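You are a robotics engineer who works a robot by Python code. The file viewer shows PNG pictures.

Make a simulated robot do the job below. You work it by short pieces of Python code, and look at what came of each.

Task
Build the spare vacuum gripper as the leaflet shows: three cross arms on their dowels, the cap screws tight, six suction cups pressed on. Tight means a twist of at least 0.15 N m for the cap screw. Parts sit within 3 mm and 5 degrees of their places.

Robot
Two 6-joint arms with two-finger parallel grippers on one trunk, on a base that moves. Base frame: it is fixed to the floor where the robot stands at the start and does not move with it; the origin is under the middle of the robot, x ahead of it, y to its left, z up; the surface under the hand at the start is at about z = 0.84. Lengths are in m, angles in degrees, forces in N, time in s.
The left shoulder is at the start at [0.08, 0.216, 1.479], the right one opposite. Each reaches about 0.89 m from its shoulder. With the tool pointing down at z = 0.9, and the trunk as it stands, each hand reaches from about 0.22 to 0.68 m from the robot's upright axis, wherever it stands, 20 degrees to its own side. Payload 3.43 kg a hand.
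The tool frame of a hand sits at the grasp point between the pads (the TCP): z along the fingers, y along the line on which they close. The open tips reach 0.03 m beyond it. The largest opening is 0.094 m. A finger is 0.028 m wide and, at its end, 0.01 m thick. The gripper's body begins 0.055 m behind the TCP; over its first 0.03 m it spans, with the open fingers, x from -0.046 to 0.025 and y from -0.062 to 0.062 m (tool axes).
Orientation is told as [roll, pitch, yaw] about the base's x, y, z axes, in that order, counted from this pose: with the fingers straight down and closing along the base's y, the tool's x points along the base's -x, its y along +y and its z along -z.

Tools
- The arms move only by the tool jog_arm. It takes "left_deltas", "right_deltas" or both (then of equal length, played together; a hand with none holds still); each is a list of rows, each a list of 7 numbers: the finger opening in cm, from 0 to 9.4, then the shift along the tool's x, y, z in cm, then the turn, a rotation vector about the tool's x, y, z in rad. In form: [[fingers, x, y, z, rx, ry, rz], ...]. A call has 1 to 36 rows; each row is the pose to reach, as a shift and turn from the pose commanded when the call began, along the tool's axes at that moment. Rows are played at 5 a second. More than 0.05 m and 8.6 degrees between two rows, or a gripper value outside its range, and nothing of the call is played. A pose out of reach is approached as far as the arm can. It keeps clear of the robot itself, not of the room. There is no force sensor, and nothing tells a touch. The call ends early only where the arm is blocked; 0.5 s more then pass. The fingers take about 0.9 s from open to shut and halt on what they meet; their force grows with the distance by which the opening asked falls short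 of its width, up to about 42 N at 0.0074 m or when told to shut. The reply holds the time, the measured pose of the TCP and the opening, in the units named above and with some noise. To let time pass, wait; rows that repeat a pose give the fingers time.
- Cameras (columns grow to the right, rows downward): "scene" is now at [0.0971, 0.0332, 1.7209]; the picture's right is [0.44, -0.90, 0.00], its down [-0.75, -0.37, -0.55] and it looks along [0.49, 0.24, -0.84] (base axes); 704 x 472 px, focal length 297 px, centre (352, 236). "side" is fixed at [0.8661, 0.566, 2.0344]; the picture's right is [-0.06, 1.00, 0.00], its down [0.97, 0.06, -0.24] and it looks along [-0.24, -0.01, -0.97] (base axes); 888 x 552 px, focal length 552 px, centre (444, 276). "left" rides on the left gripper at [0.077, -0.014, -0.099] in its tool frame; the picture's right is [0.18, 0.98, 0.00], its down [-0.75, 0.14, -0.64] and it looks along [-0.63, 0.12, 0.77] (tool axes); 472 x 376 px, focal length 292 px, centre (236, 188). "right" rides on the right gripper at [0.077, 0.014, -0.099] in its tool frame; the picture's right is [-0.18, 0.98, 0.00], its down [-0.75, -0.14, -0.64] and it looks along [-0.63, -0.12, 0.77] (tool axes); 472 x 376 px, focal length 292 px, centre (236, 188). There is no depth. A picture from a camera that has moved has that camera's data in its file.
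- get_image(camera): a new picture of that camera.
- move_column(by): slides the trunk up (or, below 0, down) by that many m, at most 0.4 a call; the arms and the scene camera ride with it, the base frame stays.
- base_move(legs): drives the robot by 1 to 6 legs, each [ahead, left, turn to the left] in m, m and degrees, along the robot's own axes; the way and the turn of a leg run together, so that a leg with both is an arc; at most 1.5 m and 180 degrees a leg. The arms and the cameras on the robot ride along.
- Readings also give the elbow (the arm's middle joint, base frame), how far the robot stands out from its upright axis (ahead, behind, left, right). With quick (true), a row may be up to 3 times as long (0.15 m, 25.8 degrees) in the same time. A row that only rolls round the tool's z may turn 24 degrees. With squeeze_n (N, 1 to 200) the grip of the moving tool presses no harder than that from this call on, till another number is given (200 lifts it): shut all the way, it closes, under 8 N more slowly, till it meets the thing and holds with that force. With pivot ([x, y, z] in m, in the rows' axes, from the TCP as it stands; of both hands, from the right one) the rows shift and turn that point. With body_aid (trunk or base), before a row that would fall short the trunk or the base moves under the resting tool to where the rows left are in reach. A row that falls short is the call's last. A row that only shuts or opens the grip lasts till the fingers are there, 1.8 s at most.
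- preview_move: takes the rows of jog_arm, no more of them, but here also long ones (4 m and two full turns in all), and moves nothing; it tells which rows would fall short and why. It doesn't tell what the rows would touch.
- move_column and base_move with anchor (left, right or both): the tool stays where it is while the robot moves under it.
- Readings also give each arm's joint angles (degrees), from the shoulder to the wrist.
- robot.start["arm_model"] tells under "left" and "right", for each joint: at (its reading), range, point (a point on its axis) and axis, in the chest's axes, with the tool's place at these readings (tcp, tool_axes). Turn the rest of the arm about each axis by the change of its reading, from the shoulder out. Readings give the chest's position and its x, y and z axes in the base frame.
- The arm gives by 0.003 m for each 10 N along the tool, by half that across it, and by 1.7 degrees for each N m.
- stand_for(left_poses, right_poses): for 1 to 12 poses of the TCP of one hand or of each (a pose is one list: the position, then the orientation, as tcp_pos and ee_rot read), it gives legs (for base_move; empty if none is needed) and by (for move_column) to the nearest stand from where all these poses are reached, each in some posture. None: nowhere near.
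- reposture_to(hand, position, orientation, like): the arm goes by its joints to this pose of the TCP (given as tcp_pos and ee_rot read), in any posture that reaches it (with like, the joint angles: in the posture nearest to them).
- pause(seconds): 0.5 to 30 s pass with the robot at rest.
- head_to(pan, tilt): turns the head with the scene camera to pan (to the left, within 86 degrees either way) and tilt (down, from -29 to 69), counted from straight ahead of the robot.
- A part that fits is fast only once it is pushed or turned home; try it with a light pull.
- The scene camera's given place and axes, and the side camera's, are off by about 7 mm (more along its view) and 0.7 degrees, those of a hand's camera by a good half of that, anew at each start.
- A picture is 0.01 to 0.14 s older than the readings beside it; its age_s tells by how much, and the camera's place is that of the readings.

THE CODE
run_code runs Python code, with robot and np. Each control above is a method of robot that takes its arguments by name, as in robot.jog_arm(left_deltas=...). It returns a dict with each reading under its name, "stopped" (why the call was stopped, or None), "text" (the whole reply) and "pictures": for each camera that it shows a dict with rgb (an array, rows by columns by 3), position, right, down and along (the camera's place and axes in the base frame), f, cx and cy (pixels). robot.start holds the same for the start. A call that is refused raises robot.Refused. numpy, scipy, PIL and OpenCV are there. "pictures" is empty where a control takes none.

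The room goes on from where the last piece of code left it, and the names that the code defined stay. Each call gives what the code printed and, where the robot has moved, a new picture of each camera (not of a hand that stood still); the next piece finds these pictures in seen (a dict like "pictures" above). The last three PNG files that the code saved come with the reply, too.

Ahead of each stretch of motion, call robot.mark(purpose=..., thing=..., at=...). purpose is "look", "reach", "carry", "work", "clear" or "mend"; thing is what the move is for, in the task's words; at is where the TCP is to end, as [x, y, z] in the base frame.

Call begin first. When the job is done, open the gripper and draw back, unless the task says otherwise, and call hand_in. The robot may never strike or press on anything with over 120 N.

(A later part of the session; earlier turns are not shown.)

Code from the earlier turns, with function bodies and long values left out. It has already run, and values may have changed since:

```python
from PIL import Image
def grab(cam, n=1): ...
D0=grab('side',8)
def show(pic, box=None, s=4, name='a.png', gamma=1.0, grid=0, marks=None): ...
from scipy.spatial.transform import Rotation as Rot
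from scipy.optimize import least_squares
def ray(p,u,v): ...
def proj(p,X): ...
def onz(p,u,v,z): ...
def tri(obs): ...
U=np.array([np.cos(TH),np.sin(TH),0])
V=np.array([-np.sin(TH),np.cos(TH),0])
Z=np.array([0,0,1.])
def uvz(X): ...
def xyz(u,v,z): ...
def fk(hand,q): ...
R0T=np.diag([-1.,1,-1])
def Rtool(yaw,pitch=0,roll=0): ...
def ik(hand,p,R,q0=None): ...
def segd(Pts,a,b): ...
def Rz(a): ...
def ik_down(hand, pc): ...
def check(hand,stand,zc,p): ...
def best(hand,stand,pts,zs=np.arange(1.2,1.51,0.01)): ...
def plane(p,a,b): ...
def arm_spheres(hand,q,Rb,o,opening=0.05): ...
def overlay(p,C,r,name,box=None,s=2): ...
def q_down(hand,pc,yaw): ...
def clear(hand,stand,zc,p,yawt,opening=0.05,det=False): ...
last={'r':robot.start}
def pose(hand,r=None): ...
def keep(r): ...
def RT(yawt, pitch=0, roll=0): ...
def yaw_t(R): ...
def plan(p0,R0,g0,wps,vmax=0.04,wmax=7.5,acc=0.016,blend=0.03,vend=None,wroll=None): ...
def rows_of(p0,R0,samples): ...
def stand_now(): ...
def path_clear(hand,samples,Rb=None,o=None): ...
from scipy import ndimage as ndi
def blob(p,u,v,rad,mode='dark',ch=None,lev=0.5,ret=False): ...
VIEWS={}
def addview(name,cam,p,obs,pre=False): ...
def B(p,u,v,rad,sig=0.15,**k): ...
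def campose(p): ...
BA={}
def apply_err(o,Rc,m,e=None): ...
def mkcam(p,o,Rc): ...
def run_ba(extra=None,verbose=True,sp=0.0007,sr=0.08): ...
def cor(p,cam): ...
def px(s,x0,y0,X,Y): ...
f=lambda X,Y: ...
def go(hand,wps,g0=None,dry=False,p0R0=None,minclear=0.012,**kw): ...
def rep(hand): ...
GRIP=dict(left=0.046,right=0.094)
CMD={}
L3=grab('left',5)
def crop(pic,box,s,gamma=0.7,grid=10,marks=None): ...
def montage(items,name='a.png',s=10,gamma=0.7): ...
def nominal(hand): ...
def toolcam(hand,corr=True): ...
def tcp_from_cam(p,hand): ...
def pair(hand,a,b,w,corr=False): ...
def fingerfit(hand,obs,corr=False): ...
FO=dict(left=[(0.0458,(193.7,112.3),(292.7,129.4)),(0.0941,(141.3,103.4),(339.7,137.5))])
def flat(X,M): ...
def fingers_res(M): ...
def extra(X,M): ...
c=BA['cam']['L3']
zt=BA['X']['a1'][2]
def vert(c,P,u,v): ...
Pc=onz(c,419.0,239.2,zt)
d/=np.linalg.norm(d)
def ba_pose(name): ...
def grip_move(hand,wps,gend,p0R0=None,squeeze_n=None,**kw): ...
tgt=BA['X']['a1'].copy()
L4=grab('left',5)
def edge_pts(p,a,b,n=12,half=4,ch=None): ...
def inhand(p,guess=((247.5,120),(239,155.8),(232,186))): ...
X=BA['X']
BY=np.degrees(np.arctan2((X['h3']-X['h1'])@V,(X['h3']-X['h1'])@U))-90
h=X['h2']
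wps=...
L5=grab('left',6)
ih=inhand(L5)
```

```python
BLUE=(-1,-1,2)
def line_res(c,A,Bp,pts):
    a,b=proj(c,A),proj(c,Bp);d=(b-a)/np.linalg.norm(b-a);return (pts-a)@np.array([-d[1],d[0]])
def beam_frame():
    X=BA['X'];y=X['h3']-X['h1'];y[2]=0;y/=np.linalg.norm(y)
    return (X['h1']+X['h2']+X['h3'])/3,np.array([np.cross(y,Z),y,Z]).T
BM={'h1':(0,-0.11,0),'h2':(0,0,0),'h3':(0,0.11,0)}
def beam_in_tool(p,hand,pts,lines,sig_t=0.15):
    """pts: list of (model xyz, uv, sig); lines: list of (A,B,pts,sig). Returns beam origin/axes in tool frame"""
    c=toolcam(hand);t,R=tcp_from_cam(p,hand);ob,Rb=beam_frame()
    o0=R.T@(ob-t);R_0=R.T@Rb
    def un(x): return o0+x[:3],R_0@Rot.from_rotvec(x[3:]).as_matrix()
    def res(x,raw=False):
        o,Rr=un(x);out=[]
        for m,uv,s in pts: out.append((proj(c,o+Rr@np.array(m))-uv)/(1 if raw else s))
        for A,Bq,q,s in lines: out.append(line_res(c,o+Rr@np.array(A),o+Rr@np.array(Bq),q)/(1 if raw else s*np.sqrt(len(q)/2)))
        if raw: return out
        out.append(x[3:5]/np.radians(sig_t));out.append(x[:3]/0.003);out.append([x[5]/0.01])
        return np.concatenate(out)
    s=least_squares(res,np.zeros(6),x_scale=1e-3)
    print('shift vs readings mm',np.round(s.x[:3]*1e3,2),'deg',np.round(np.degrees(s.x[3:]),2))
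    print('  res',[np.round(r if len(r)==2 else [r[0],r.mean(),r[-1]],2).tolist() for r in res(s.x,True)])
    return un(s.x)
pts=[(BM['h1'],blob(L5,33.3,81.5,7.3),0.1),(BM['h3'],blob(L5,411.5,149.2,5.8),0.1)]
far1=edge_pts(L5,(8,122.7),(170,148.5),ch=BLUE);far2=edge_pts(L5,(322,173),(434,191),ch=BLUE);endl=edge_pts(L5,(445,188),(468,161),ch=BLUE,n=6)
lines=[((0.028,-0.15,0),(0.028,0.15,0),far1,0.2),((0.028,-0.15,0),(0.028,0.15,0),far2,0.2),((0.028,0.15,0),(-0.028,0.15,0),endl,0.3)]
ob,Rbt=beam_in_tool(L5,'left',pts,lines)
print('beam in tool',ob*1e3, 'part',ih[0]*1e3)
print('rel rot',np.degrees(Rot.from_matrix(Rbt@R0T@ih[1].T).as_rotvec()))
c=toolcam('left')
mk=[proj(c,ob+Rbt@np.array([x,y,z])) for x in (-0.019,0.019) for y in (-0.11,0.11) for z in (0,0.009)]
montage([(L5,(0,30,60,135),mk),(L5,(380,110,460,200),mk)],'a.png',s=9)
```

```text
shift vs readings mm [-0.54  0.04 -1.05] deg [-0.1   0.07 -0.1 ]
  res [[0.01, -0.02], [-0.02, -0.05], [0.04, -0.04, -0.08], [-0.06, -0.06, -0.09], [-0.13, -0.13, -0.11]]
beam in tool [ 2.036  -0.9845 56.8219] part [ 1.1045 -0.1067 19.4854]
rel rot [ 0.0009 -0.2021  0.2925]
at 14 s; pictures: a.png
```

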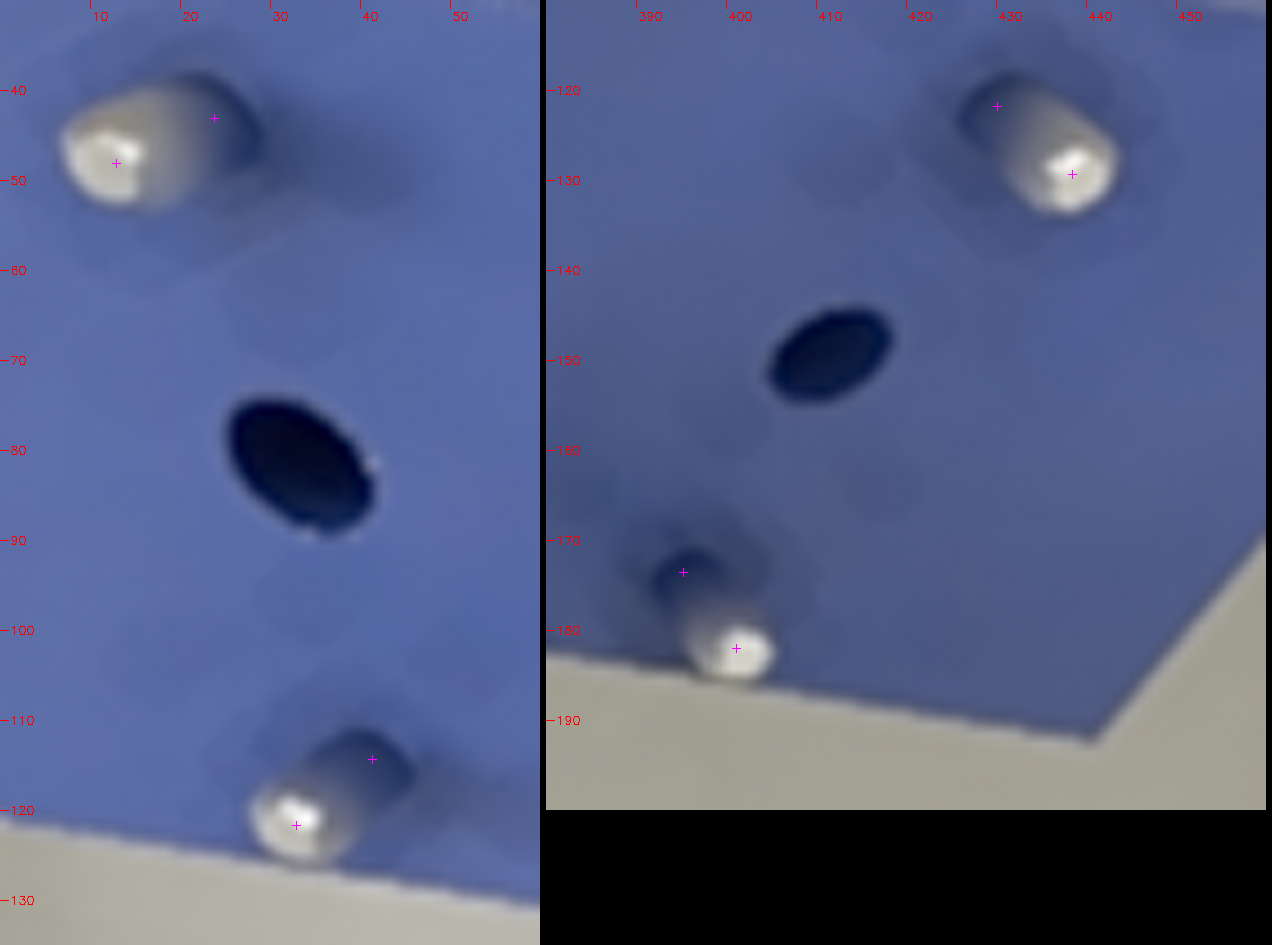

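```python
def rel(hand,steps,show_=True,**jk):
    """steps: list of (g, dp(tool, m), rotvec(tool, rad))"""
    rows=[[float(np.clip(g*100,0,9.4))]+[float(v*100) for v in dp]+[float(v) for v in rv] for g,dp,rv in steps]
    r=keep(robot.jog_arm(**{hand+'_deltas':rows},**jk))
    g,dp,rv=steps[-1];p,R=CMD[hand]
    CMD[hand]=(p+R@np.array(dp),R@Rot.from_rotvec(rv).as_matrix());GRIP[hand]=g
    if show_: rep(hand)
    return r
def arm_target(ob,Rbt,ih,y,h):
    Rp=Rbt@R0T;op=ob+Rbt@np.array([0,y,h])
    dR=Rp@ih[1].T
    return op-dR@ih[0],Rot.from_matrix(dR).as_rotvec()
dp,rv=arm_target(ob,Rbt,ih,0,0.0135+0.010+0.0025);print(dp*1e3,np.degrees(rv))
r=rel('left',[(0,dp*[0.8,0.8,0.5],rv*0.8),(0,dp*[1,1,0.9],rv),(0,dp,rv),(0,dp,rv)])
L6=grab('left',6)
ih=inhand(L6)
def auto_beam(p,hand,ob,Rbt,holes,far_ranges,end=(),sig_t=0.15,xe=0.028):
    c=toolcam(hand);P_=lambda m: proj(c,ob+Rbt@np.array(m))
    pts=[]
    for k in holes:
        uv=P_(BM[k]);rad=0.0037*291.7/np.linalg.norm(ob+Rbt@np.array(BM[k])-c['position'])*1.2
        b=blob(p,*uv,rad);b=blob(p,*b,rad);pts.append((BM[k],b,0.1))
    lines=[]
    for y0,y1 in far_ranges:
        lines.append(((xe,-0.15,0),(xe,0.15,0),edge_pts(p,P_((xe,y0,0)),P_((xe,y1,0)),ch=BLUE),0.2))
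    for y,x0,x1 in end:
        lines.append(((0.028,y,0),(-0.028,y,0),edge_pts(p,P_((x0,y,0)),P_((x1,y,0)),ch=BLUE,n=6),0.3))
    mk=[q[1] for q in pts]+[q for l in lines for q in l[2]]
    Image.fromarray(crop(p,(0,0,472,280),3,0.8,20,mk)).save('a.png')
    return beam_in_tool(p,hand,pts,lines,sig_t)
def moved(ob,Rbt,dp,rv):
    dR=Rot.from_rotvec(rv).as_matrix();return dR.T@(ob-dp),dR.T@Rbt
ob,Rbt=auto_beam(L6,'left',*moved(ob,Rbt,dp,rv),['h1','h3'],[(-0.1,-0.035),(0.06,0.1),(0.125,0.145)],[(0.15,0.025,0.012)])
dp,rv=arm_target(ob,Rbt,ih,0,0.0135);print('to seat',dp*1e3,np.degrees(rv))
```

```text
[ 1.1092 -0.8821 11.3329] [ 0.0009 -0.2021  0.2925]
t 15.3 left uvz [0.6925 0.2432 0.9882] rot [-0.2, -0.1, 17.5] yaw_t 0.1 open 0.0231 q [-6.2, -18.4, 0.0, 122.5, 0.0, -103.9, 37.7] chest 1.5087
holes [[247.41, 120.01], [239.01, 155.81], [231.97, 186.03]] in-hand mm [ 1.12 -0.11 19.48] deg [ 0.   -0.03  0.14] res [-0.01 -0.01  0.02  0.02 -0.01 -0.01]
shift vs readings mm [ 1.56  1.53 -0.61] deg [-0.19  0.56 -0.35]
  res [[0.09, -0.27], [-0.16, -0.15], [-0.92, -0.74, -0.6], [-0.14, -0.07, -0.0], [0.62, 0.12, 0.09], [-0.53, -0.74, -0.93]]
to seat [-2.4225  2.6958 10.7574] [ 0.1675  0.7548 -0.1119]
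at 15 s; pictures: scene, left, side, a.png
```

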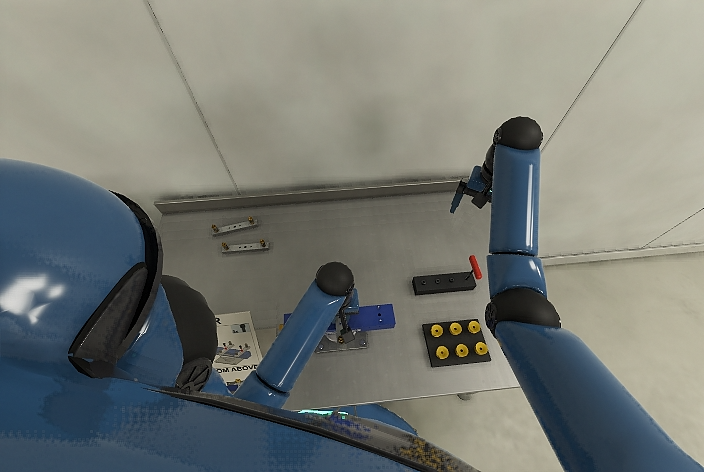

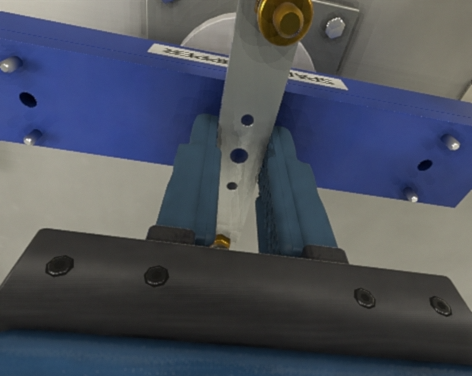

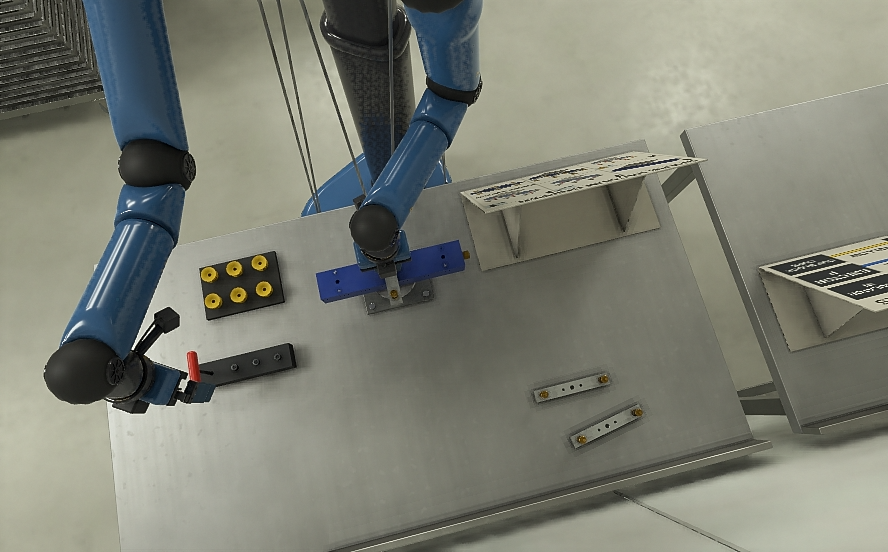

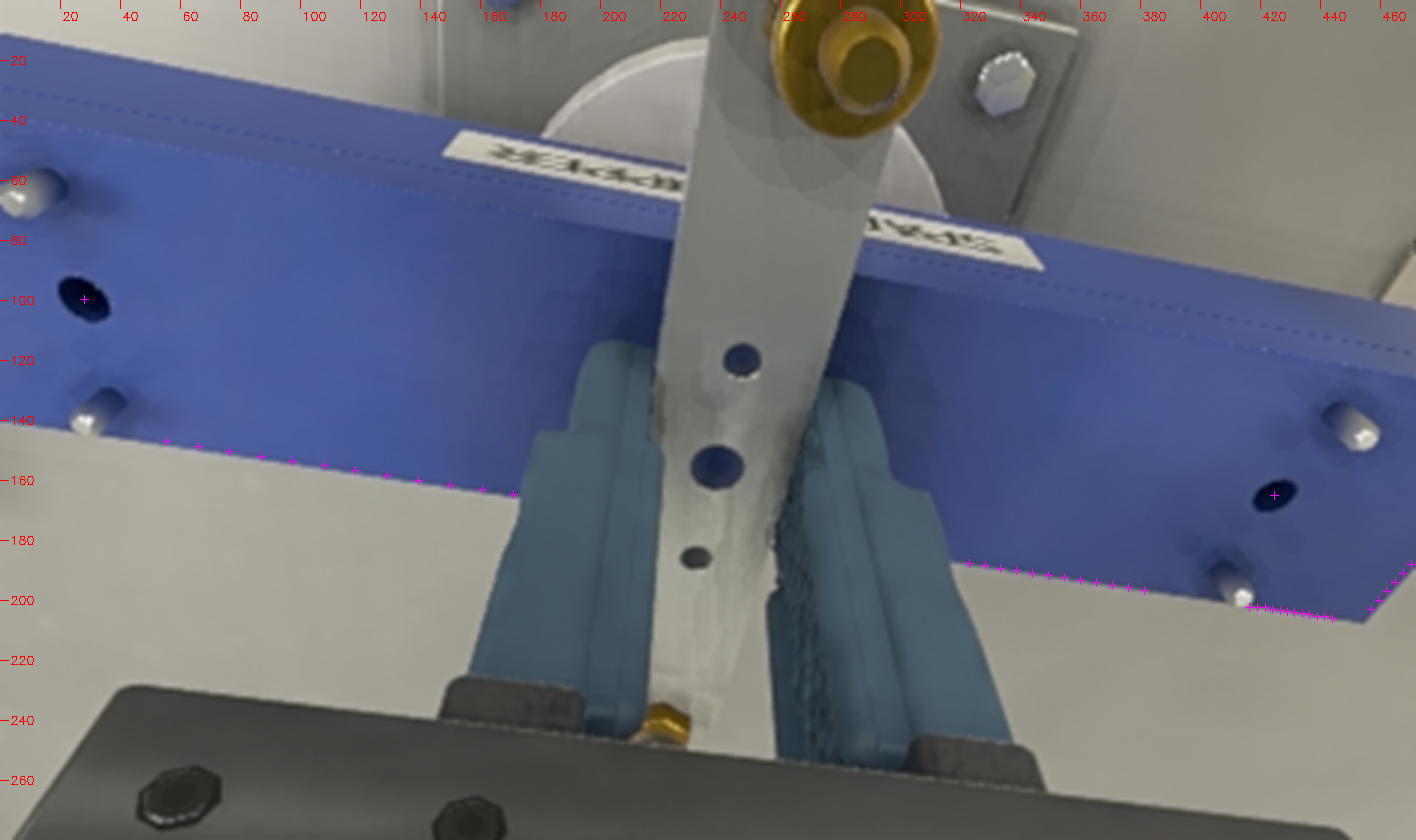

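```python
L6=grab('left',4)
for i in range(2): ob,Rbt=auto_beam(L6,'left',ob,Rbt,['h1','h3'],[(-0.1,-0.04),(0.06,0.1),(0.125,0.145)],[(0.15,0.025,0.012)])
dp,rv=arm_target(ob,Rbt,ih,0,0.0135);print('to seat',dp*1e3,np.degrees(rv))
print('cmd',uvz(CMD['left'][0]),'cam L6',uvz(tcp_from_cam(L6,'left')[0]),'cam L5',uvz(tcp_from_cam(L5,'left')[0]),'cam L4',uvz(tcp_from_cam(L4,'left')[0]))
for p in (L3,L4,L5,L6): print(np.degrees(Rot.from_matrix(tcp_from_cam(p,'left')[1]@R0T).as_euler('xyz')))
print(last['r']['text'])
```

```text
shift vs readings mm [ 1.52  1.3  -0.69] deg [-0.02  0.1  -0.23]
  res [[0.01, -0.02], [-0.0, -0.06], [-0.01, -0.07, -0.2], [-0.09, -0.04, -0.02], [-0.02, -0.07, -0.09], [0.04, -0.02, -0.03]]
shift vs readings mm [ 1.52  1.3  -0.69] deg [-0.02  0.1  -0.23]
  res [[0.01, -0.02], [-0.0, -0.06], [-0.01, -0.07, -0.22], [-0.09, -0.04, -0.04], [-0.1, -0.07, -0.12], [0.04, -0.02, -0.01]]
to seat [-2.2028  2.3743 10.6691] [ 0.0038  0.2953 -0.2337]
cmd [0.6916 0.2438 0.9872] cam L6 [0.6901 0.2437 0.99  ] cam L5 [0.6955 0.2458 1.0036] cam L4 [0.9281 0.2979 0.8747]
[ 0.1037  0.0909 15.382 ]
[ 0.066  -0.2841 15.9443]
[-0.0982  0.3097 17.9735]
[-0.0193 -0.1688 17.3809]
clock: 15.3
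left_tcp_pos: [0.5881, 0.4392, 0.9882]
left_ee_rot: [-0.2, -0.1, 17.5]
left_opening: 0.0231
left_joint angles: [-6.2, -18.4, 0.0, 122.5, 0.0, -103.9, 37.7]
left_elbow: [0.2907, 0.5498, 1.1551]
right_tcp_pos: [0.8468, 0.152, 1.1795]
right_ee_rot: [0.0, 0.0, -14.1]
right_opening: 0.094
right_joint angles: [-18.8, 45.9, 0.0, 69.3, 0.0, -115.1, 18.7]
right_elbow: [0.5456, 0.1263, 1.2841]
left joints allow a turn about the tool's z of: [210.0, -130.0]
trunk travel left (down, up): [-0.84, 0.0]
robot x, y, heading: [0.231, 0.3337, -14.2]
stands out: [0.688, 0.408, 0.356, 0.354]
chest position: [0.2345, 0.3323, 1.5087]
chest axes: [[0.9702, -0.2425, -0.0005], [0.2425, 0.9702, -0.0001], [0.0005, 0.0, 1.0]]
head pan, tilt: [26.4, 56.9]
at 15 s; pictures: a.png
```

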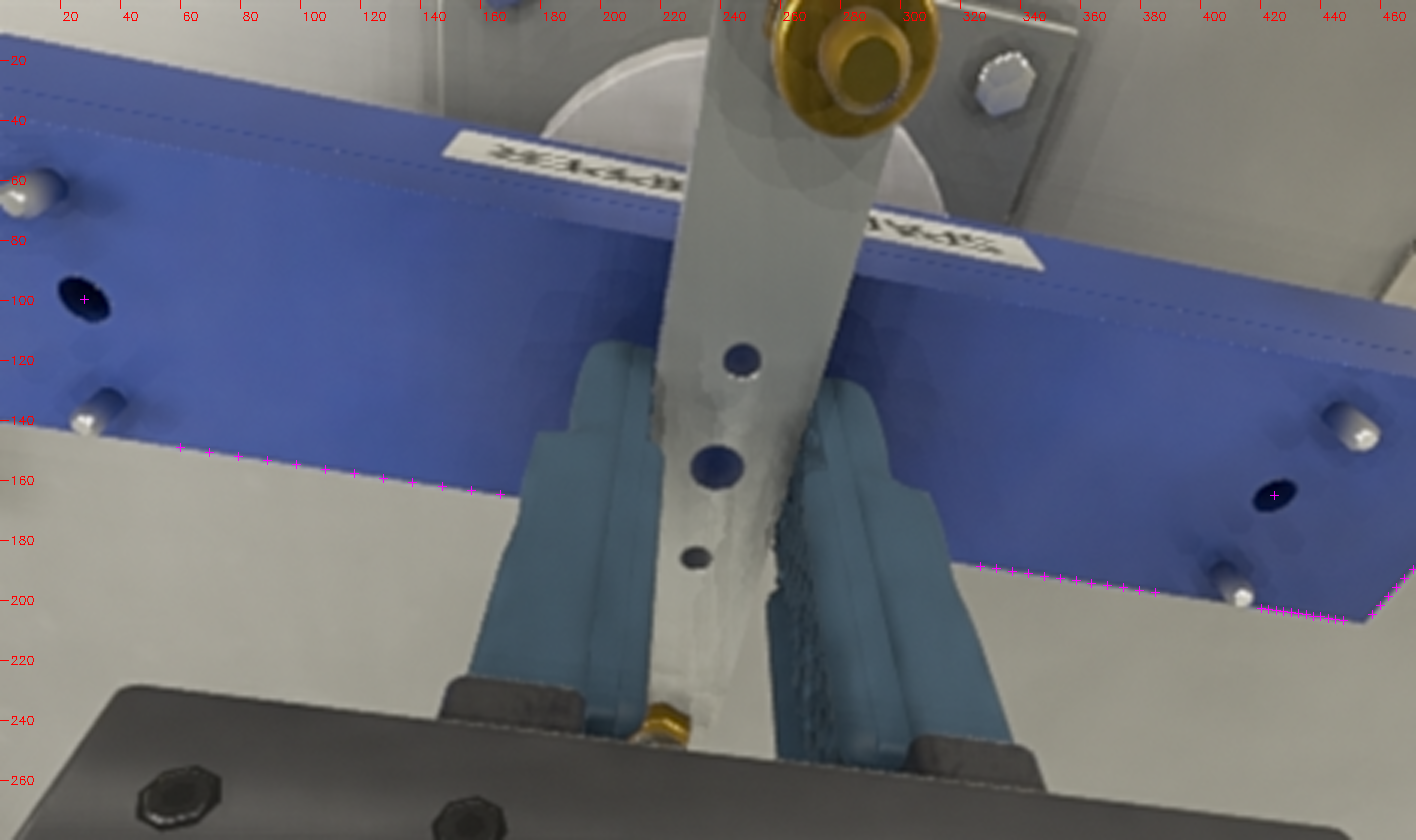

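```python
dq=dp.copy();dq[2]=-0.0005
r=rel('left',[(0,dq*0.7,rv*0.7),(0,dq,rv),(0,dq,rv),(0,dq,rv),(0,dq,rv)])
L7=grab('left',5);ih=inhand(L7)
ob,Rbt=moved(ob,Rbt,dq,rv)
for i in range(2): ob,Rbt=auto_beam(L7,'left',ob,Rbt,['h1','h3'],[(-0.1,-0.04),(0.06,0.1),(0.125,0.145)],[(0.15,0.025,0.012)])
dp,rv=arm_target(ob,Rbt,ih,0,0.0135);print('to seat',dp*1e3,np.degrees(rv))
print('cmd',uvz(CMD['left'][0]),'cam',uvz(tcp_from_cam(L7,'left')[0]))
```

```text
t 16.4 left uvz [0.6947 0.2458 0.9893] rot [0.1, 0.5, 18.0] yaw_t 0.6 open 0.0231 q [-5.1, -18.0, 0.0, 122.4, 0.2, -104.6, 37.2] chest 1.5087
holes [[247.39, 120.02], [239.0, 155.79], [232.02, 186.04]] in-hand mm [ 1.09 -0.1  19.52] deg [ 0.   -0.05  0.1 ] res [-0.02 -0.02  0.04  0.04 -0.02 -0.03]
shift vs readings mm [-0.15  0.87 -1.14] deg [-0.12  0.12  0.  ]
  res [[0.01, -0.02], [-0.02, -0.08], [-0.06, -0.07, -0.17], [-0.01, -0.05, -0.05], [-0.19, -0.08, -0.05], [0.01, -0.11, -0.15]]
shift vs readings mm [-0.15  0.86 -1.14] deg [-0.12  0.13  0.  ]
  res [[0.01, -0.02], [-0.02, -0.08], [-0.11, -0.07, -0.19], [-0.05, -0.04, -0.05], [-0.16, -0.09, -0.1], [0.0, -0.11, -0.16]]
to seat [ 0.0315 -0.3335 11.1785] [ 0.0328 -0.2379  0.2803]
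cmd [0.6938 0.2462 0.9877] cam [0.6941 0.2461 0.991 ]
at 16 s; pictures: scene, left, side, a.png
```

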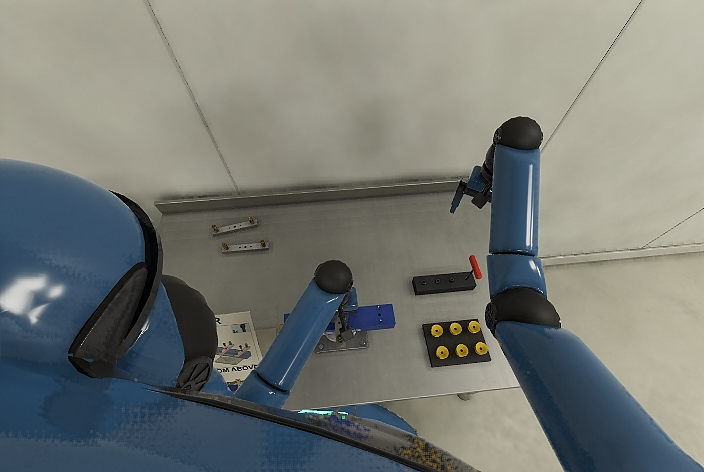

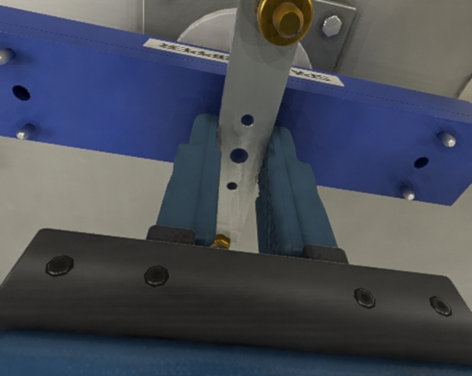

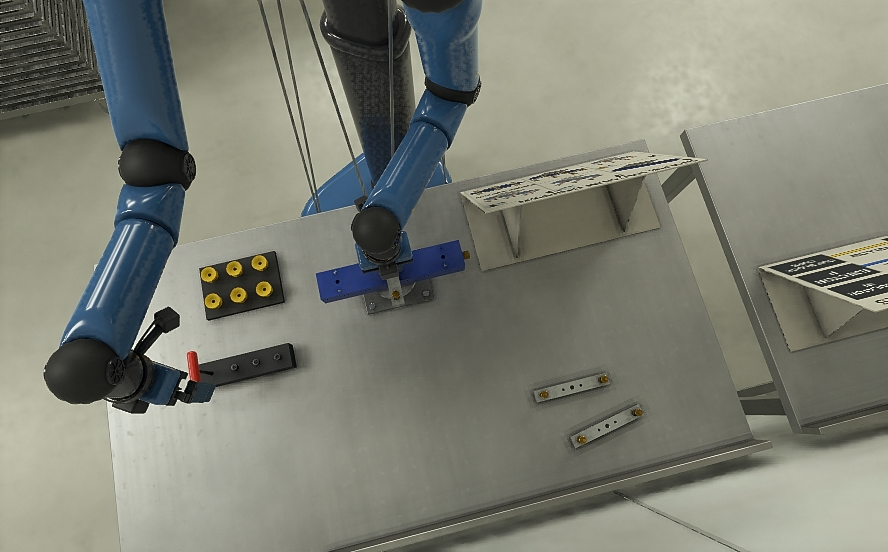

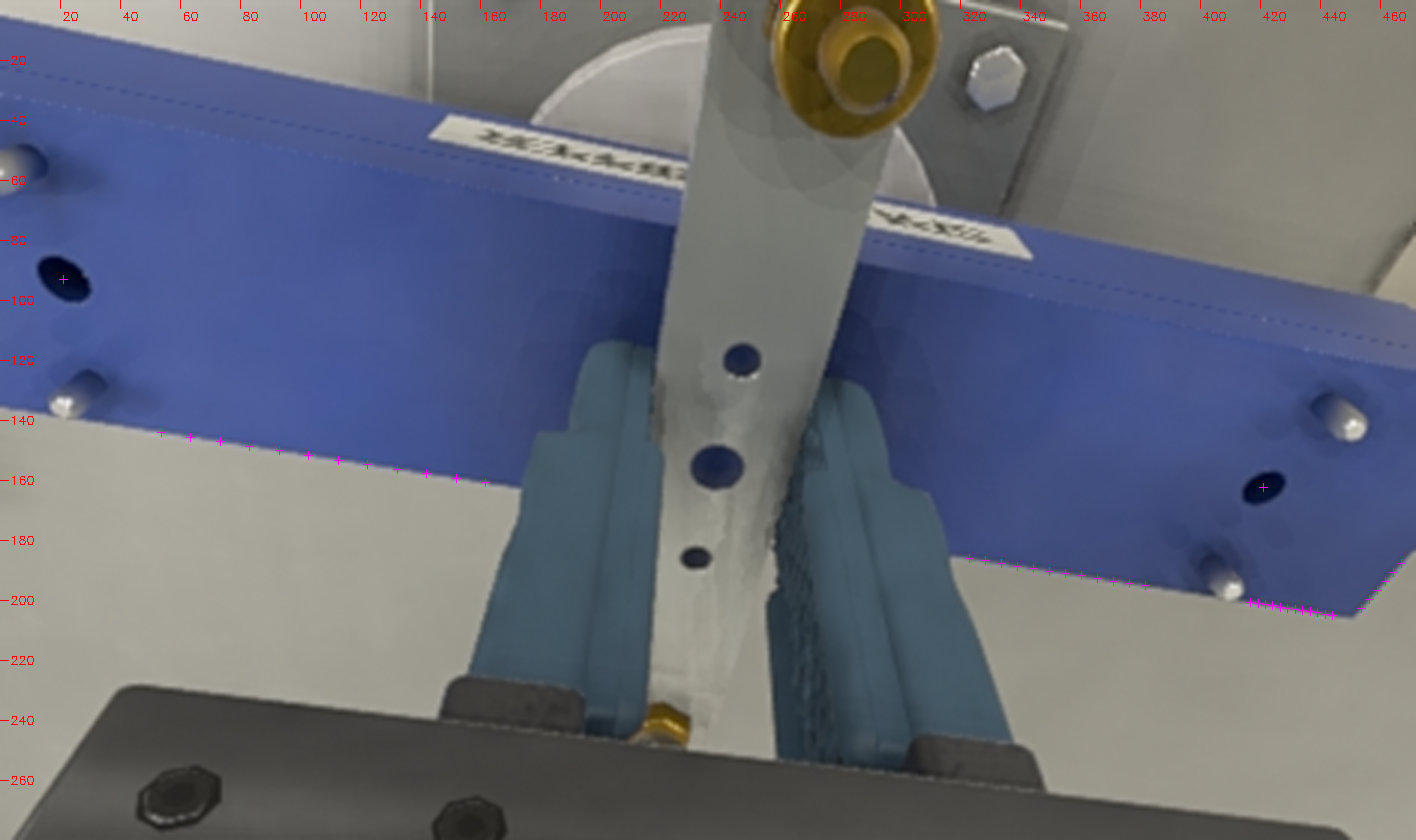

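```python
robot.mark(purpose='carry',thing='first cross arm onto its dowels',at=list(pose('left')[0]-[0,0,0.011]))
dq=np.array([0,-0.0002,0.0112+0.004])
r=rel('left',[(0,dq*[1,1,f],np.zeros(3)) for f in (0.15,0.35,0.6,0.85,1,1)])
L8=grab('left',4);ih=inhand(L8)
ob,Rbt=moved(ob,Rbt,dp,np.zeros(3))
for i in range(3): ob,Rbt=auto_beam(L8,'left',ob,Rbt,['h1','h3'],[(-0.1,-0.04),(0.06,0.1),(0.125,0.14)],[])
dp,rv=arm_target(ob,Rbt,ih,0,0.0135);print('to seat',dp*1e3,np.degrees(rv))
print('cmd',uvz(CMD['left'][0]),'cam',uvz(tcp_from_cam(L8,'left')[0]))
```

```text
t 17.7 left uvz [0.6939 0.2452 0.9789] rot [0.2, -0.3, 18.0] yaw_t 0.6 open 0.0231 q [-5.6, -18.3, 0.0, 120.5, -0.2, -102.1, 37.6] chest 1.5086
holes [[247.41, 119.92], [239.04, 155.84], [232.09, 186.03]] in-hand mm [ 1.26 -0.11 19.27] deg [-0.    0.04  0.03] res [-0.02  0.01  0.04 -0.02 -0.02  0.01]
shift vs readings mm [0.4  0.78 0.77] deg [-0.03  0.09 -0.19]
  res [[0.01, -0.01], [0.0, -0.06], [-0.08, -0.04, -0.12], [0.02, -0.03, -0.06], [-0.12, -0.08, -0.01]]
shift vs readings mm [0.4  0.78 0.77] deg [-0.03  0.09 -0.19]
  res [[0.01, -0.01], [0.0, -0.06], [-0.05, -0.04, -0.06], [0.02, -0.03, -0.05], [-0.11, -0.09, -0.04]]
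shift vs readings mm [0.4  0.78 0.77] deg [-0.03  0.09 -0.19]
  res [[0.01, -0.01], [0.0, -0.06], [-0.05, -0.04, -0.06], [0.02, -0.03, -0.05], [-0.11, -0.09, -0.04]]
to seat [-0.683   0.5887  0.8152] [0.1405 0.2604 0.3351]
cmd [0.6937 0.246  0.9725] cam [0.6929 0.245  0.9785]
at 18 s; pictures: scene, left, side, a.png
```

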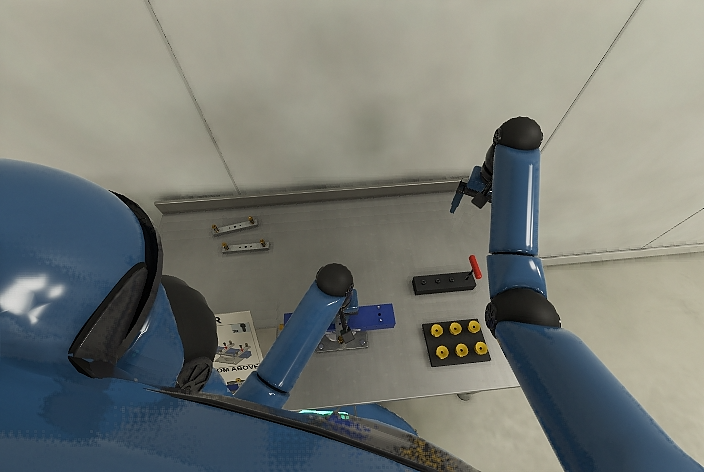

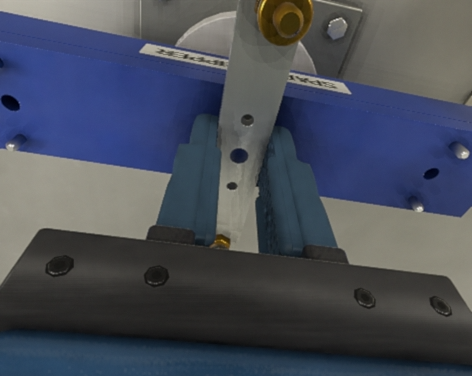

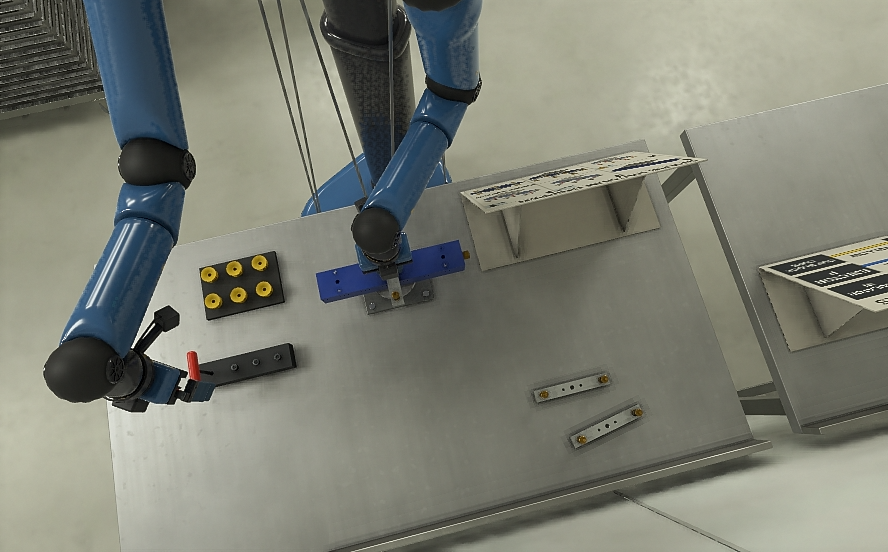

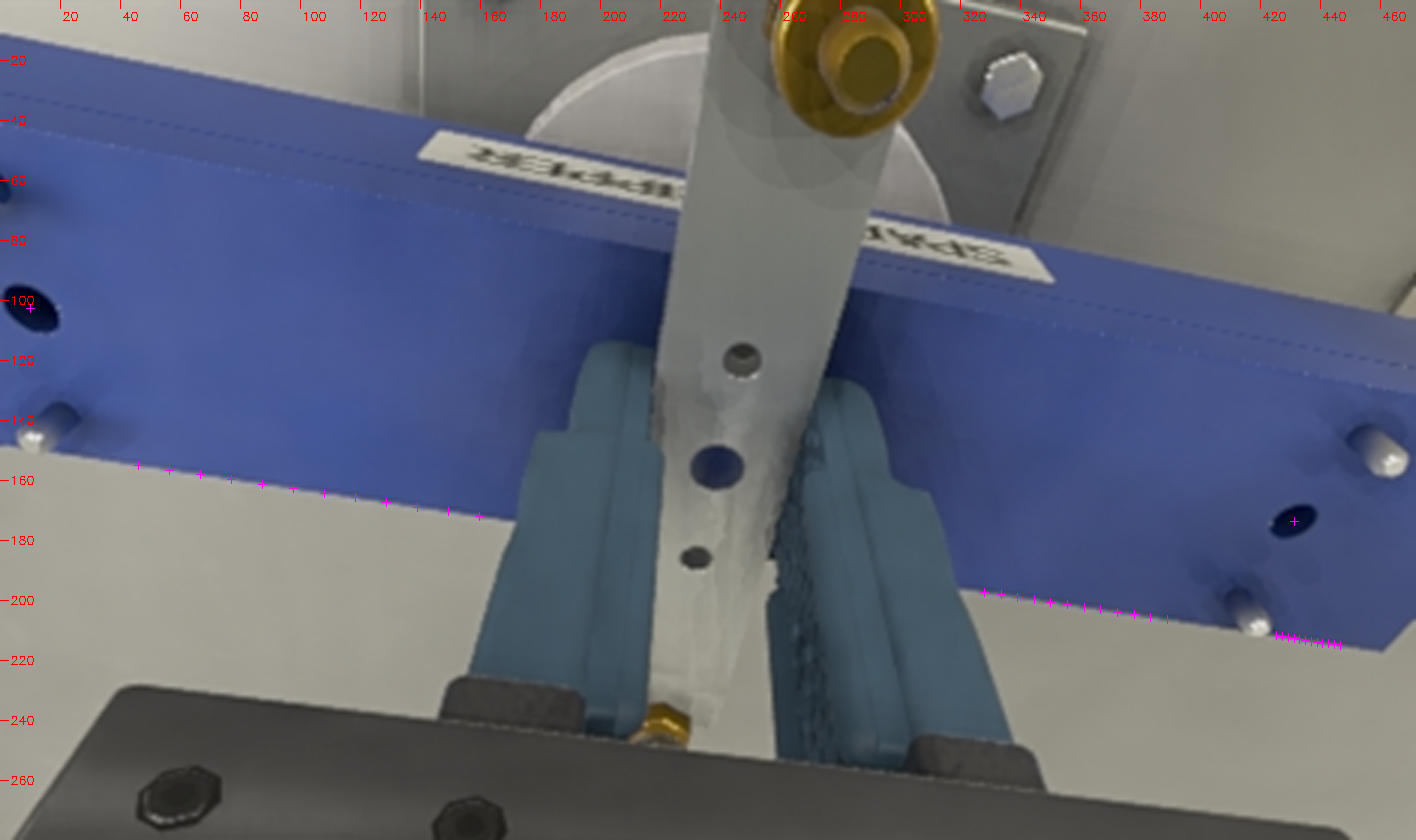

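```python
r=rel('left',[(0,np.array([-0.0003,0.0003,0.003])*f,np.zeros(3)) for f in (0.6,1,1)])
L9=grab('left',4);ih=inhand(L9)
for i in range(2): ob,Rbt=auto_beam(L9,'left',ob,Rbt,['h1','h3'],[(-0.1,-0.04),(0.06,0.1),(0.125,0.14)],[])
dp,rv=arm_target(ob,Rbt,ih,0,0.0135);print('to seat',dp*1e3,np.degrees(rv))
print('cmd',uvz(CMD['left'][0]),'cam',uvz(tcp_from_cam(L9,'left')[0]))
montage([(L8,(215,100,275,200)),(L9,(215,100,275,200))],'a.png',s=10)
```

```text
t 18.4 left uvz [0.6939 0.2452 0.9789] rot [0.1, -0.3, 18.0] yaw_t 0.6 open 0.0231 q [-5.4, -18.3, 0.0, 120.5, -0.1, -102.0, 37.4] chest 1.5088
holes [[247.42, 119.92], [239.03, 155.82], [232.09, 186.04]] in-hand mm [ 1.25 -0.11 19.28] deg [-0.    0.01  0.03] res [-0.02 -0.    0.05 -0.   -0.02  0.  ]
shift vs readings mm [0.42 0.81 0.78] deg [-0.02  0.11 -0.18]
  res [[0.01, -0.02], [0.0, -0.06], [-0.06, -0.06, -0.14], [0.01, -0.04, -0.09], [-0.13, -0.08, -0.0]]
shift vs readings mm [0.42 0.81 0.78] deg [-0.03  0.11 -0.19]
  res [[0.01, -0.02], [0.0, -0.06], [-0.06, -0.06, -0.13], [0.01, -0.04, -0.09], [-0.13, -0.08, -0.0]]
to seat [-0.715   0.5587  0.8128] [0.0967 0.311  0.3268]
cmd [0.694  0.2463 0.9695] cam [0.6928 0.2451 0.9785]
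at 18 s; pictures: scene, side, a.png
```

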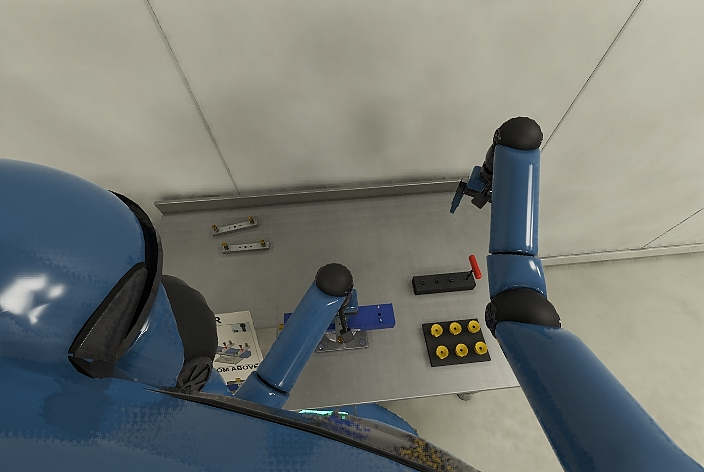

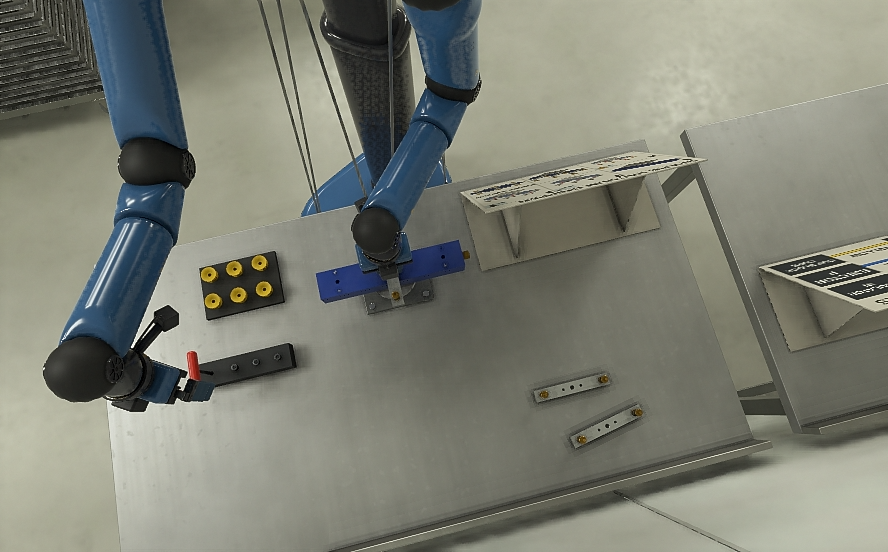

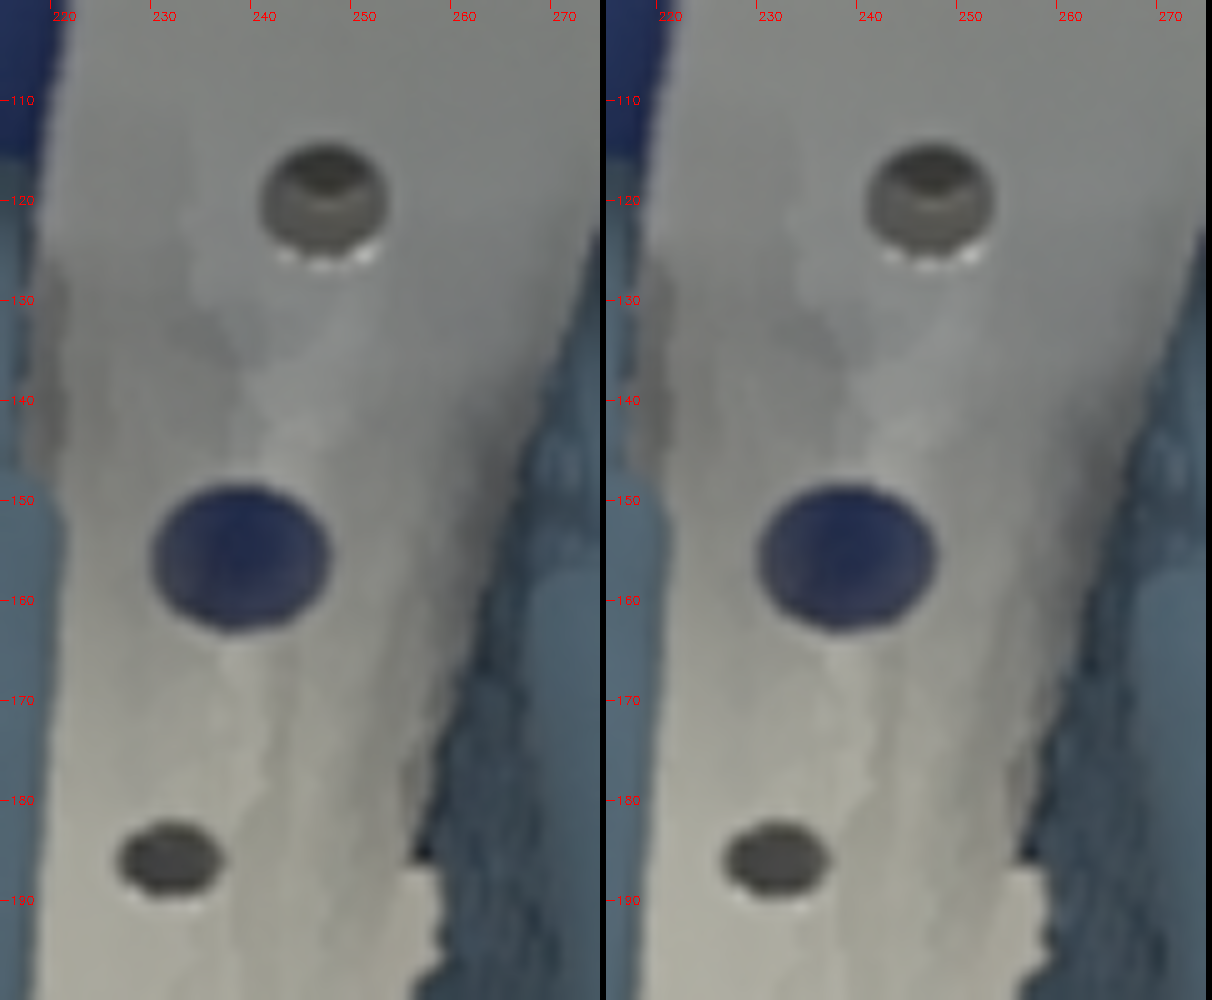

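```python
addview('L5','left',L5,dict(h1=B(L5,33.3,81.5,7.3,0.1),h3=B(L5,411.5,149.2,5.8,0.1),beam_fl=(441.3,192.5,0.3),d1n=(12.3,48.3,0.5),d1f=(32.6,121.7,0.5),d3n=(438.7,129.8,0.5),d3f=(401.5,182.6,0.5)))
addview('L7','left',L7,dict(h1=B(L7,21.2,93,7.8,0.1),h3=B(L7,421.2,162.4,6,0.1)))
addview('L8','left',L8,dict(h1=B(L8,10.2,102.8,8,0.15),h3=B(L8,431.3,173.8,6.3,0.1)))
run_ba(extra)
X=BA['X']
for k in ('h1','h2','h3','a1','a2','a2n','a2f','a3'): print(k,uvz(X[k]))
c=BA['cam']['D0']
AY={}
for k,(a,b) in dict(a1=((436.1,348.2),(448.8,410.3)),a2=((544.3,394.3),(604.6,378.8)),a3=((582.5,439.7),(638.8,412.4))).items():
    a=blob(D0,*a,3.6,'bright',ch=(1,0,-1));b=blob(D0,*b,3.6,'bright',ch=(1,0,-1))
    p,q=uvz(onz(c,*a,0.879)),uvz(onz(c,*b,0.879));d=q-p;AY[k]=np.degrees(np.arctan2(d[1],d[0]))
    print(k,(p+q)/2,AY[k],np.linalg.norm(d))
Rb,o=stand_now()
for zc in (1.509,1.50,1.49,1.48):
    print(zc,path_clear('left',[(np.r_[X['a2'][:2],0.875],RT(90),0.046)],Rb,np.r_[o[:2],zc]))
for zc in (1.30,1.31,1.32,1.33,1.34):
    print(zc,path_clear('left',[(np.r_[X['a3'][:2],0.875],RT(100),0.046)],Rb,np.r_[o[:2],zc]))
for vv in (0.30,0.34,0.38,0.42,0.46,0.5):
    print(vv,[path_clear('left',[(xyz(uu,vv,z),RT(50),0.046)],Rb,np.r_[o[:2],1.509])['clear'].item() for uu,z in [(0.9,1.0),(0.95,1.0),(1.0,1.0),(1.03,1.0),(0.95,0.95),(1.0,0.95),(1.03,0.95)]])
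```

```text
side mm [ 1.5 -0.4 -0.5] +- [3.3 4.1 1.9] deg [ 0.31 -0.07 -0.66] +- [0.21 0.17 0.12]
scene mm [-4.  -4.7 13.1] +- [2.7 3.1 1.8] deg [ 0.29 -0.32  0.33] +- [0.18 0.16 0.15]
left mm [-1.1 -0.9  1.1] +- [0.5 1.1 0.9] deg [ 0.14 -0.12 -0.03] +- [0.26 0.16 0.11]
right mm [ 0.3  0.4 -2.1] +- [1.9 2.  2.1] deg [-0.06  0.16  0.15] +- [0.25 0.24 0.22]
pre [-0.7  0.5  0.1 -0.  -0.1 -0.5]
D0 rms 0.25 worst d1f [-0.21 -0.62] E [-0.  0.  0.] [0. 0. 0.]
S0 rms 0.25 worst tray_fl [-0.46  0.19] E [ 0. -0. -0.] [-0.01 -0.   -0.01]
R0 rms 0.12 worst s2 [0.05 0.21] E [-0.1  0.   0.1] [ 0.01 -0.01 -0.  ]
L2 rms 0.09 worst beam_fr [ 0.   -0.15] E [-0.5  0.1  0.4] [ 0.02  0.02 -0.  ]
S2 rms 0.23 worst tray_nr [0.08 0.54] E [ 0.1  0.1 -0.1] [ 0.02 -0.    0.01]
L3 rms 0.04 worst a1f [ 0.01 -0.05] E [ 0.4  0.  -0.1] [-0.   -0.01 -0.  ]
L5 rms 0.14 worst d3n [-0.21 -0.03] E [-0.5  0.2 -0.7] [-0.    0.02  0.01]
L7 rms 0.02 worst h1 [ 0.   -0.02] E [ 0.  -0.4 -0.8] [ 0.01  0.02 -0.09]
L8 rms 0.04 worst h1 [-0.02  0.05] E [ 0.5 -0.2  1.1] [-0.05 -0.04  0.08]
h1 [0.6933 0.1349 0.946 ]
h2 [0.6927 0.2449 0.9461]
h3 [0.6923 0.3549 0.9461]
a1 [0.9277 0.2977 0.8557]
a2 [1.0063 0.558  0.8557]
a2n [1.0065 0.539  0.8557]
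a2f [1.0064 0.577  0.8557]
a3 [1.0979 0.6061 0.8557]
a1 [0.9273 0.297  0.879 ] -1.6722530526549302 0.12774041098390881
a2 [1.0059 0.5578 0.879 ] 90.40505575570158 0.12945435280632972
a3 [1.0978 0.6067 0.879 ] 100.92646593321908 0.1289690066651242
1.509 {'n': 1, 'clear': np.int64(-1), 'row': 0, 'sph': 0, 'elbow': (0, 0), 'q6min': np.int64(0), 'q7': (0, 0)}
1.5 {'n': 1, 'clear': np.float64(0.1), 'row': 0, 'sph': 14, 'elbow': (26, 26), 'q6min': np.float64(-65.3), 'q7': (71, 71)}
1.49 {'n': 1, 'clear': np.float64(0.079), 'row': 0, 'sph': 13, 'elbow': (33, 33), 'q6min': np.float64(-69.8), 'q7': (71, 71)}
1.48 {'n': 1, 'clear': np.float64(0.062), 'row': 0, 'sph': 13, 'elbow': (38, 38), 'q6min': np.float64(-73.2), 'q7': (71, 71)}
1.3 {'n': 1, 'clear': np.float64(0.007), 'row': 0, 'sph': 8, 'elbow': (33, 33), 'q6min': np.float64(-88.2), 'q7': (80, 80)}
1.31 {'n': 1, 'clear': np.float64(0.019), 'row': 0, 'sph': 8, 'elbow': (29, 29), 'q6min': np.float64(-85.6), 'q7': (80, 80)}
1.32 {'n': 1, 'clear': np.float64(0.035), 'row': 0, 'sph': 8, 'elbow': (25, 25), 'q6min': np.float64(-82.3), 'q7': (80, 80)}
1.33 {'n': 1, 'clear': np.float64(0.058), 'row': 0, 'sph': 8, 'elbow': (16, 16), 'q6min': np.float64(-76.9), 'q7': (80, 80)}
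1.34 {'n': 1, 'clear': np.int64(-1), 'row': 0, 'sph': 0, 'elbow': (0, 0), 'q6min': np.int64(0), 'q7': (0, 0)}
0.3 [0.049, 0.053, 0.071, 0.093, 0.05, 0.073, 0.1]
0.34 [0.035, 0.042, 0.059, 0.081, 0.036, 0.06, 0.086]
0.38 [0.022, 0.03, 0.05, 0.072, 0.023, 0.05, 0.077]
0.42 [0.012, 0.022, 0.045, 0.067, 0.014, 0.044, 0.073]
0.46 [0.005, 0.017, 0.043, 0.067, 0.009, 0.042, 0.074]
0.5 [0.003, 0.018, 0.046, 0.072, 0.01, 0.047, 0.08]
at 18 s; pictures: none, as the robot has not moved
```

```python
def sync(hand,w=0.5,p=None,R=None):
    pm,Rm=pose(hand)
    if p is not None: pm,Rm=p,R
    pc,Rc=CMD[hand]
    print('meas-cmd mm',np.round((uvz(pm)-uvz(pc))*1e3,1),'deg',np.round(np.degrees(Rot.from_matrix(Rm@Rc.T).as_rotvec()),2))
    CMD[hand]=(pc+w*(pm-pc),Rot.from_rotvec(w*0.7*Rot.from_matrix(Rm@Rc.T).as_rotvec()).as_matrix()@Rc)
def run(hand,sm,minclear=0.012,dry=False,**jk):
    p0,Rr=CMD[hand];c=path_clear(hand,sm);print(c)
    rows=rows_of(p0,Rr,sm)
    if dry:
        print(robot.preview_move(**{hand+'_deltas':rows})['text']);return
    assert c['clear']>minclear,'too close'
    r=keep(robot.jog_arm(**{hand+'_deltas':rows},**jk))
    GRIP[hand]=sm[-1][2];CMD[hand]=sm[-1][:2];rep(hand);return r
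def column(by):
    z0=last['r']['chest position'][2]
    r=keep(robot.move_column(by=by))
    for h in CMD: CMD[h]=(CMD[h][0]+[0,0,by],CMD[h][1])
    print('chest',z0,'->',r['chest position'][2]);return r
CMD['left']=(CMD['left'][0]+xyz(0,-0.0009,0.0026),CMD['left'][1])
p0,Rr=CMD['left'];ps=np.r_[p0[:2],0.9788]
a2=X['a2']
sm=[(p0+(ps-p0)*0.8,Rr,0),(ps,Rr,0),(ps,Rr,0.046)]
sm+=plan(ps,Rr,0.046,[(ps+[0,0,0.035],Rr,0.046),(xyz(0.86,0.255,1.02),RT(5),0.046),(xyz(1.0,0.34,1.0),RT(45),0.046),(xyz(1.025,0.47,0.975),RT(80),0.046),(np.r_[a2[:2],0.945]-0.004*V,RT(90.4),0.046)],blend=0.035,vmax=0.045,wmax=8)
robot.mark(purpose='reach',thing='second cross arm',at=[a2[0],a2[1],0.875])
r=run('left',sm)
column(-0.02);rep('left')
L10=grab('left',4);sync('left');print(uvz(tcp_from_cam(L10,'left')[0]))
show(L10,None,2,'a.png',gamma=0.8,grid=20)
```

```text
{'n': 22, 'clear': np.float64(0.051), 'row': 11, 'sph': 13, 'elbow': (53, 124), 'q6min': np.float64(-110.5), 'q7': (26, 72)}
t 23.6 left uvz [1.0058 0.5562 0.9419] rot [0.1, 0.6, 108.0] yaw_t 90.6 open 0.0462 q [49.9, 31.1, 0.0, 52.9, 0.5, -84.3, 72.2] chest 1.5081
chest 1.5081 -> 1.4907
t 24.6 left uvz [1.0065 0.5556 0.9215] rot [0.1, 0.6, 108.0] yaw_t 90.6 open 0.0462 q [49.9, 31.1, 0.0, 52.8, 0.4, -84.1, 72.1] chest 1.4907
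meas-cmd mm [ 0.2  1.6 -3.5] deg [-0.6  -0.09  0.2 ]
[1.0053 0.5563 0.9223]
at 25 s; pictures: scene, right, left, side, a.png
```

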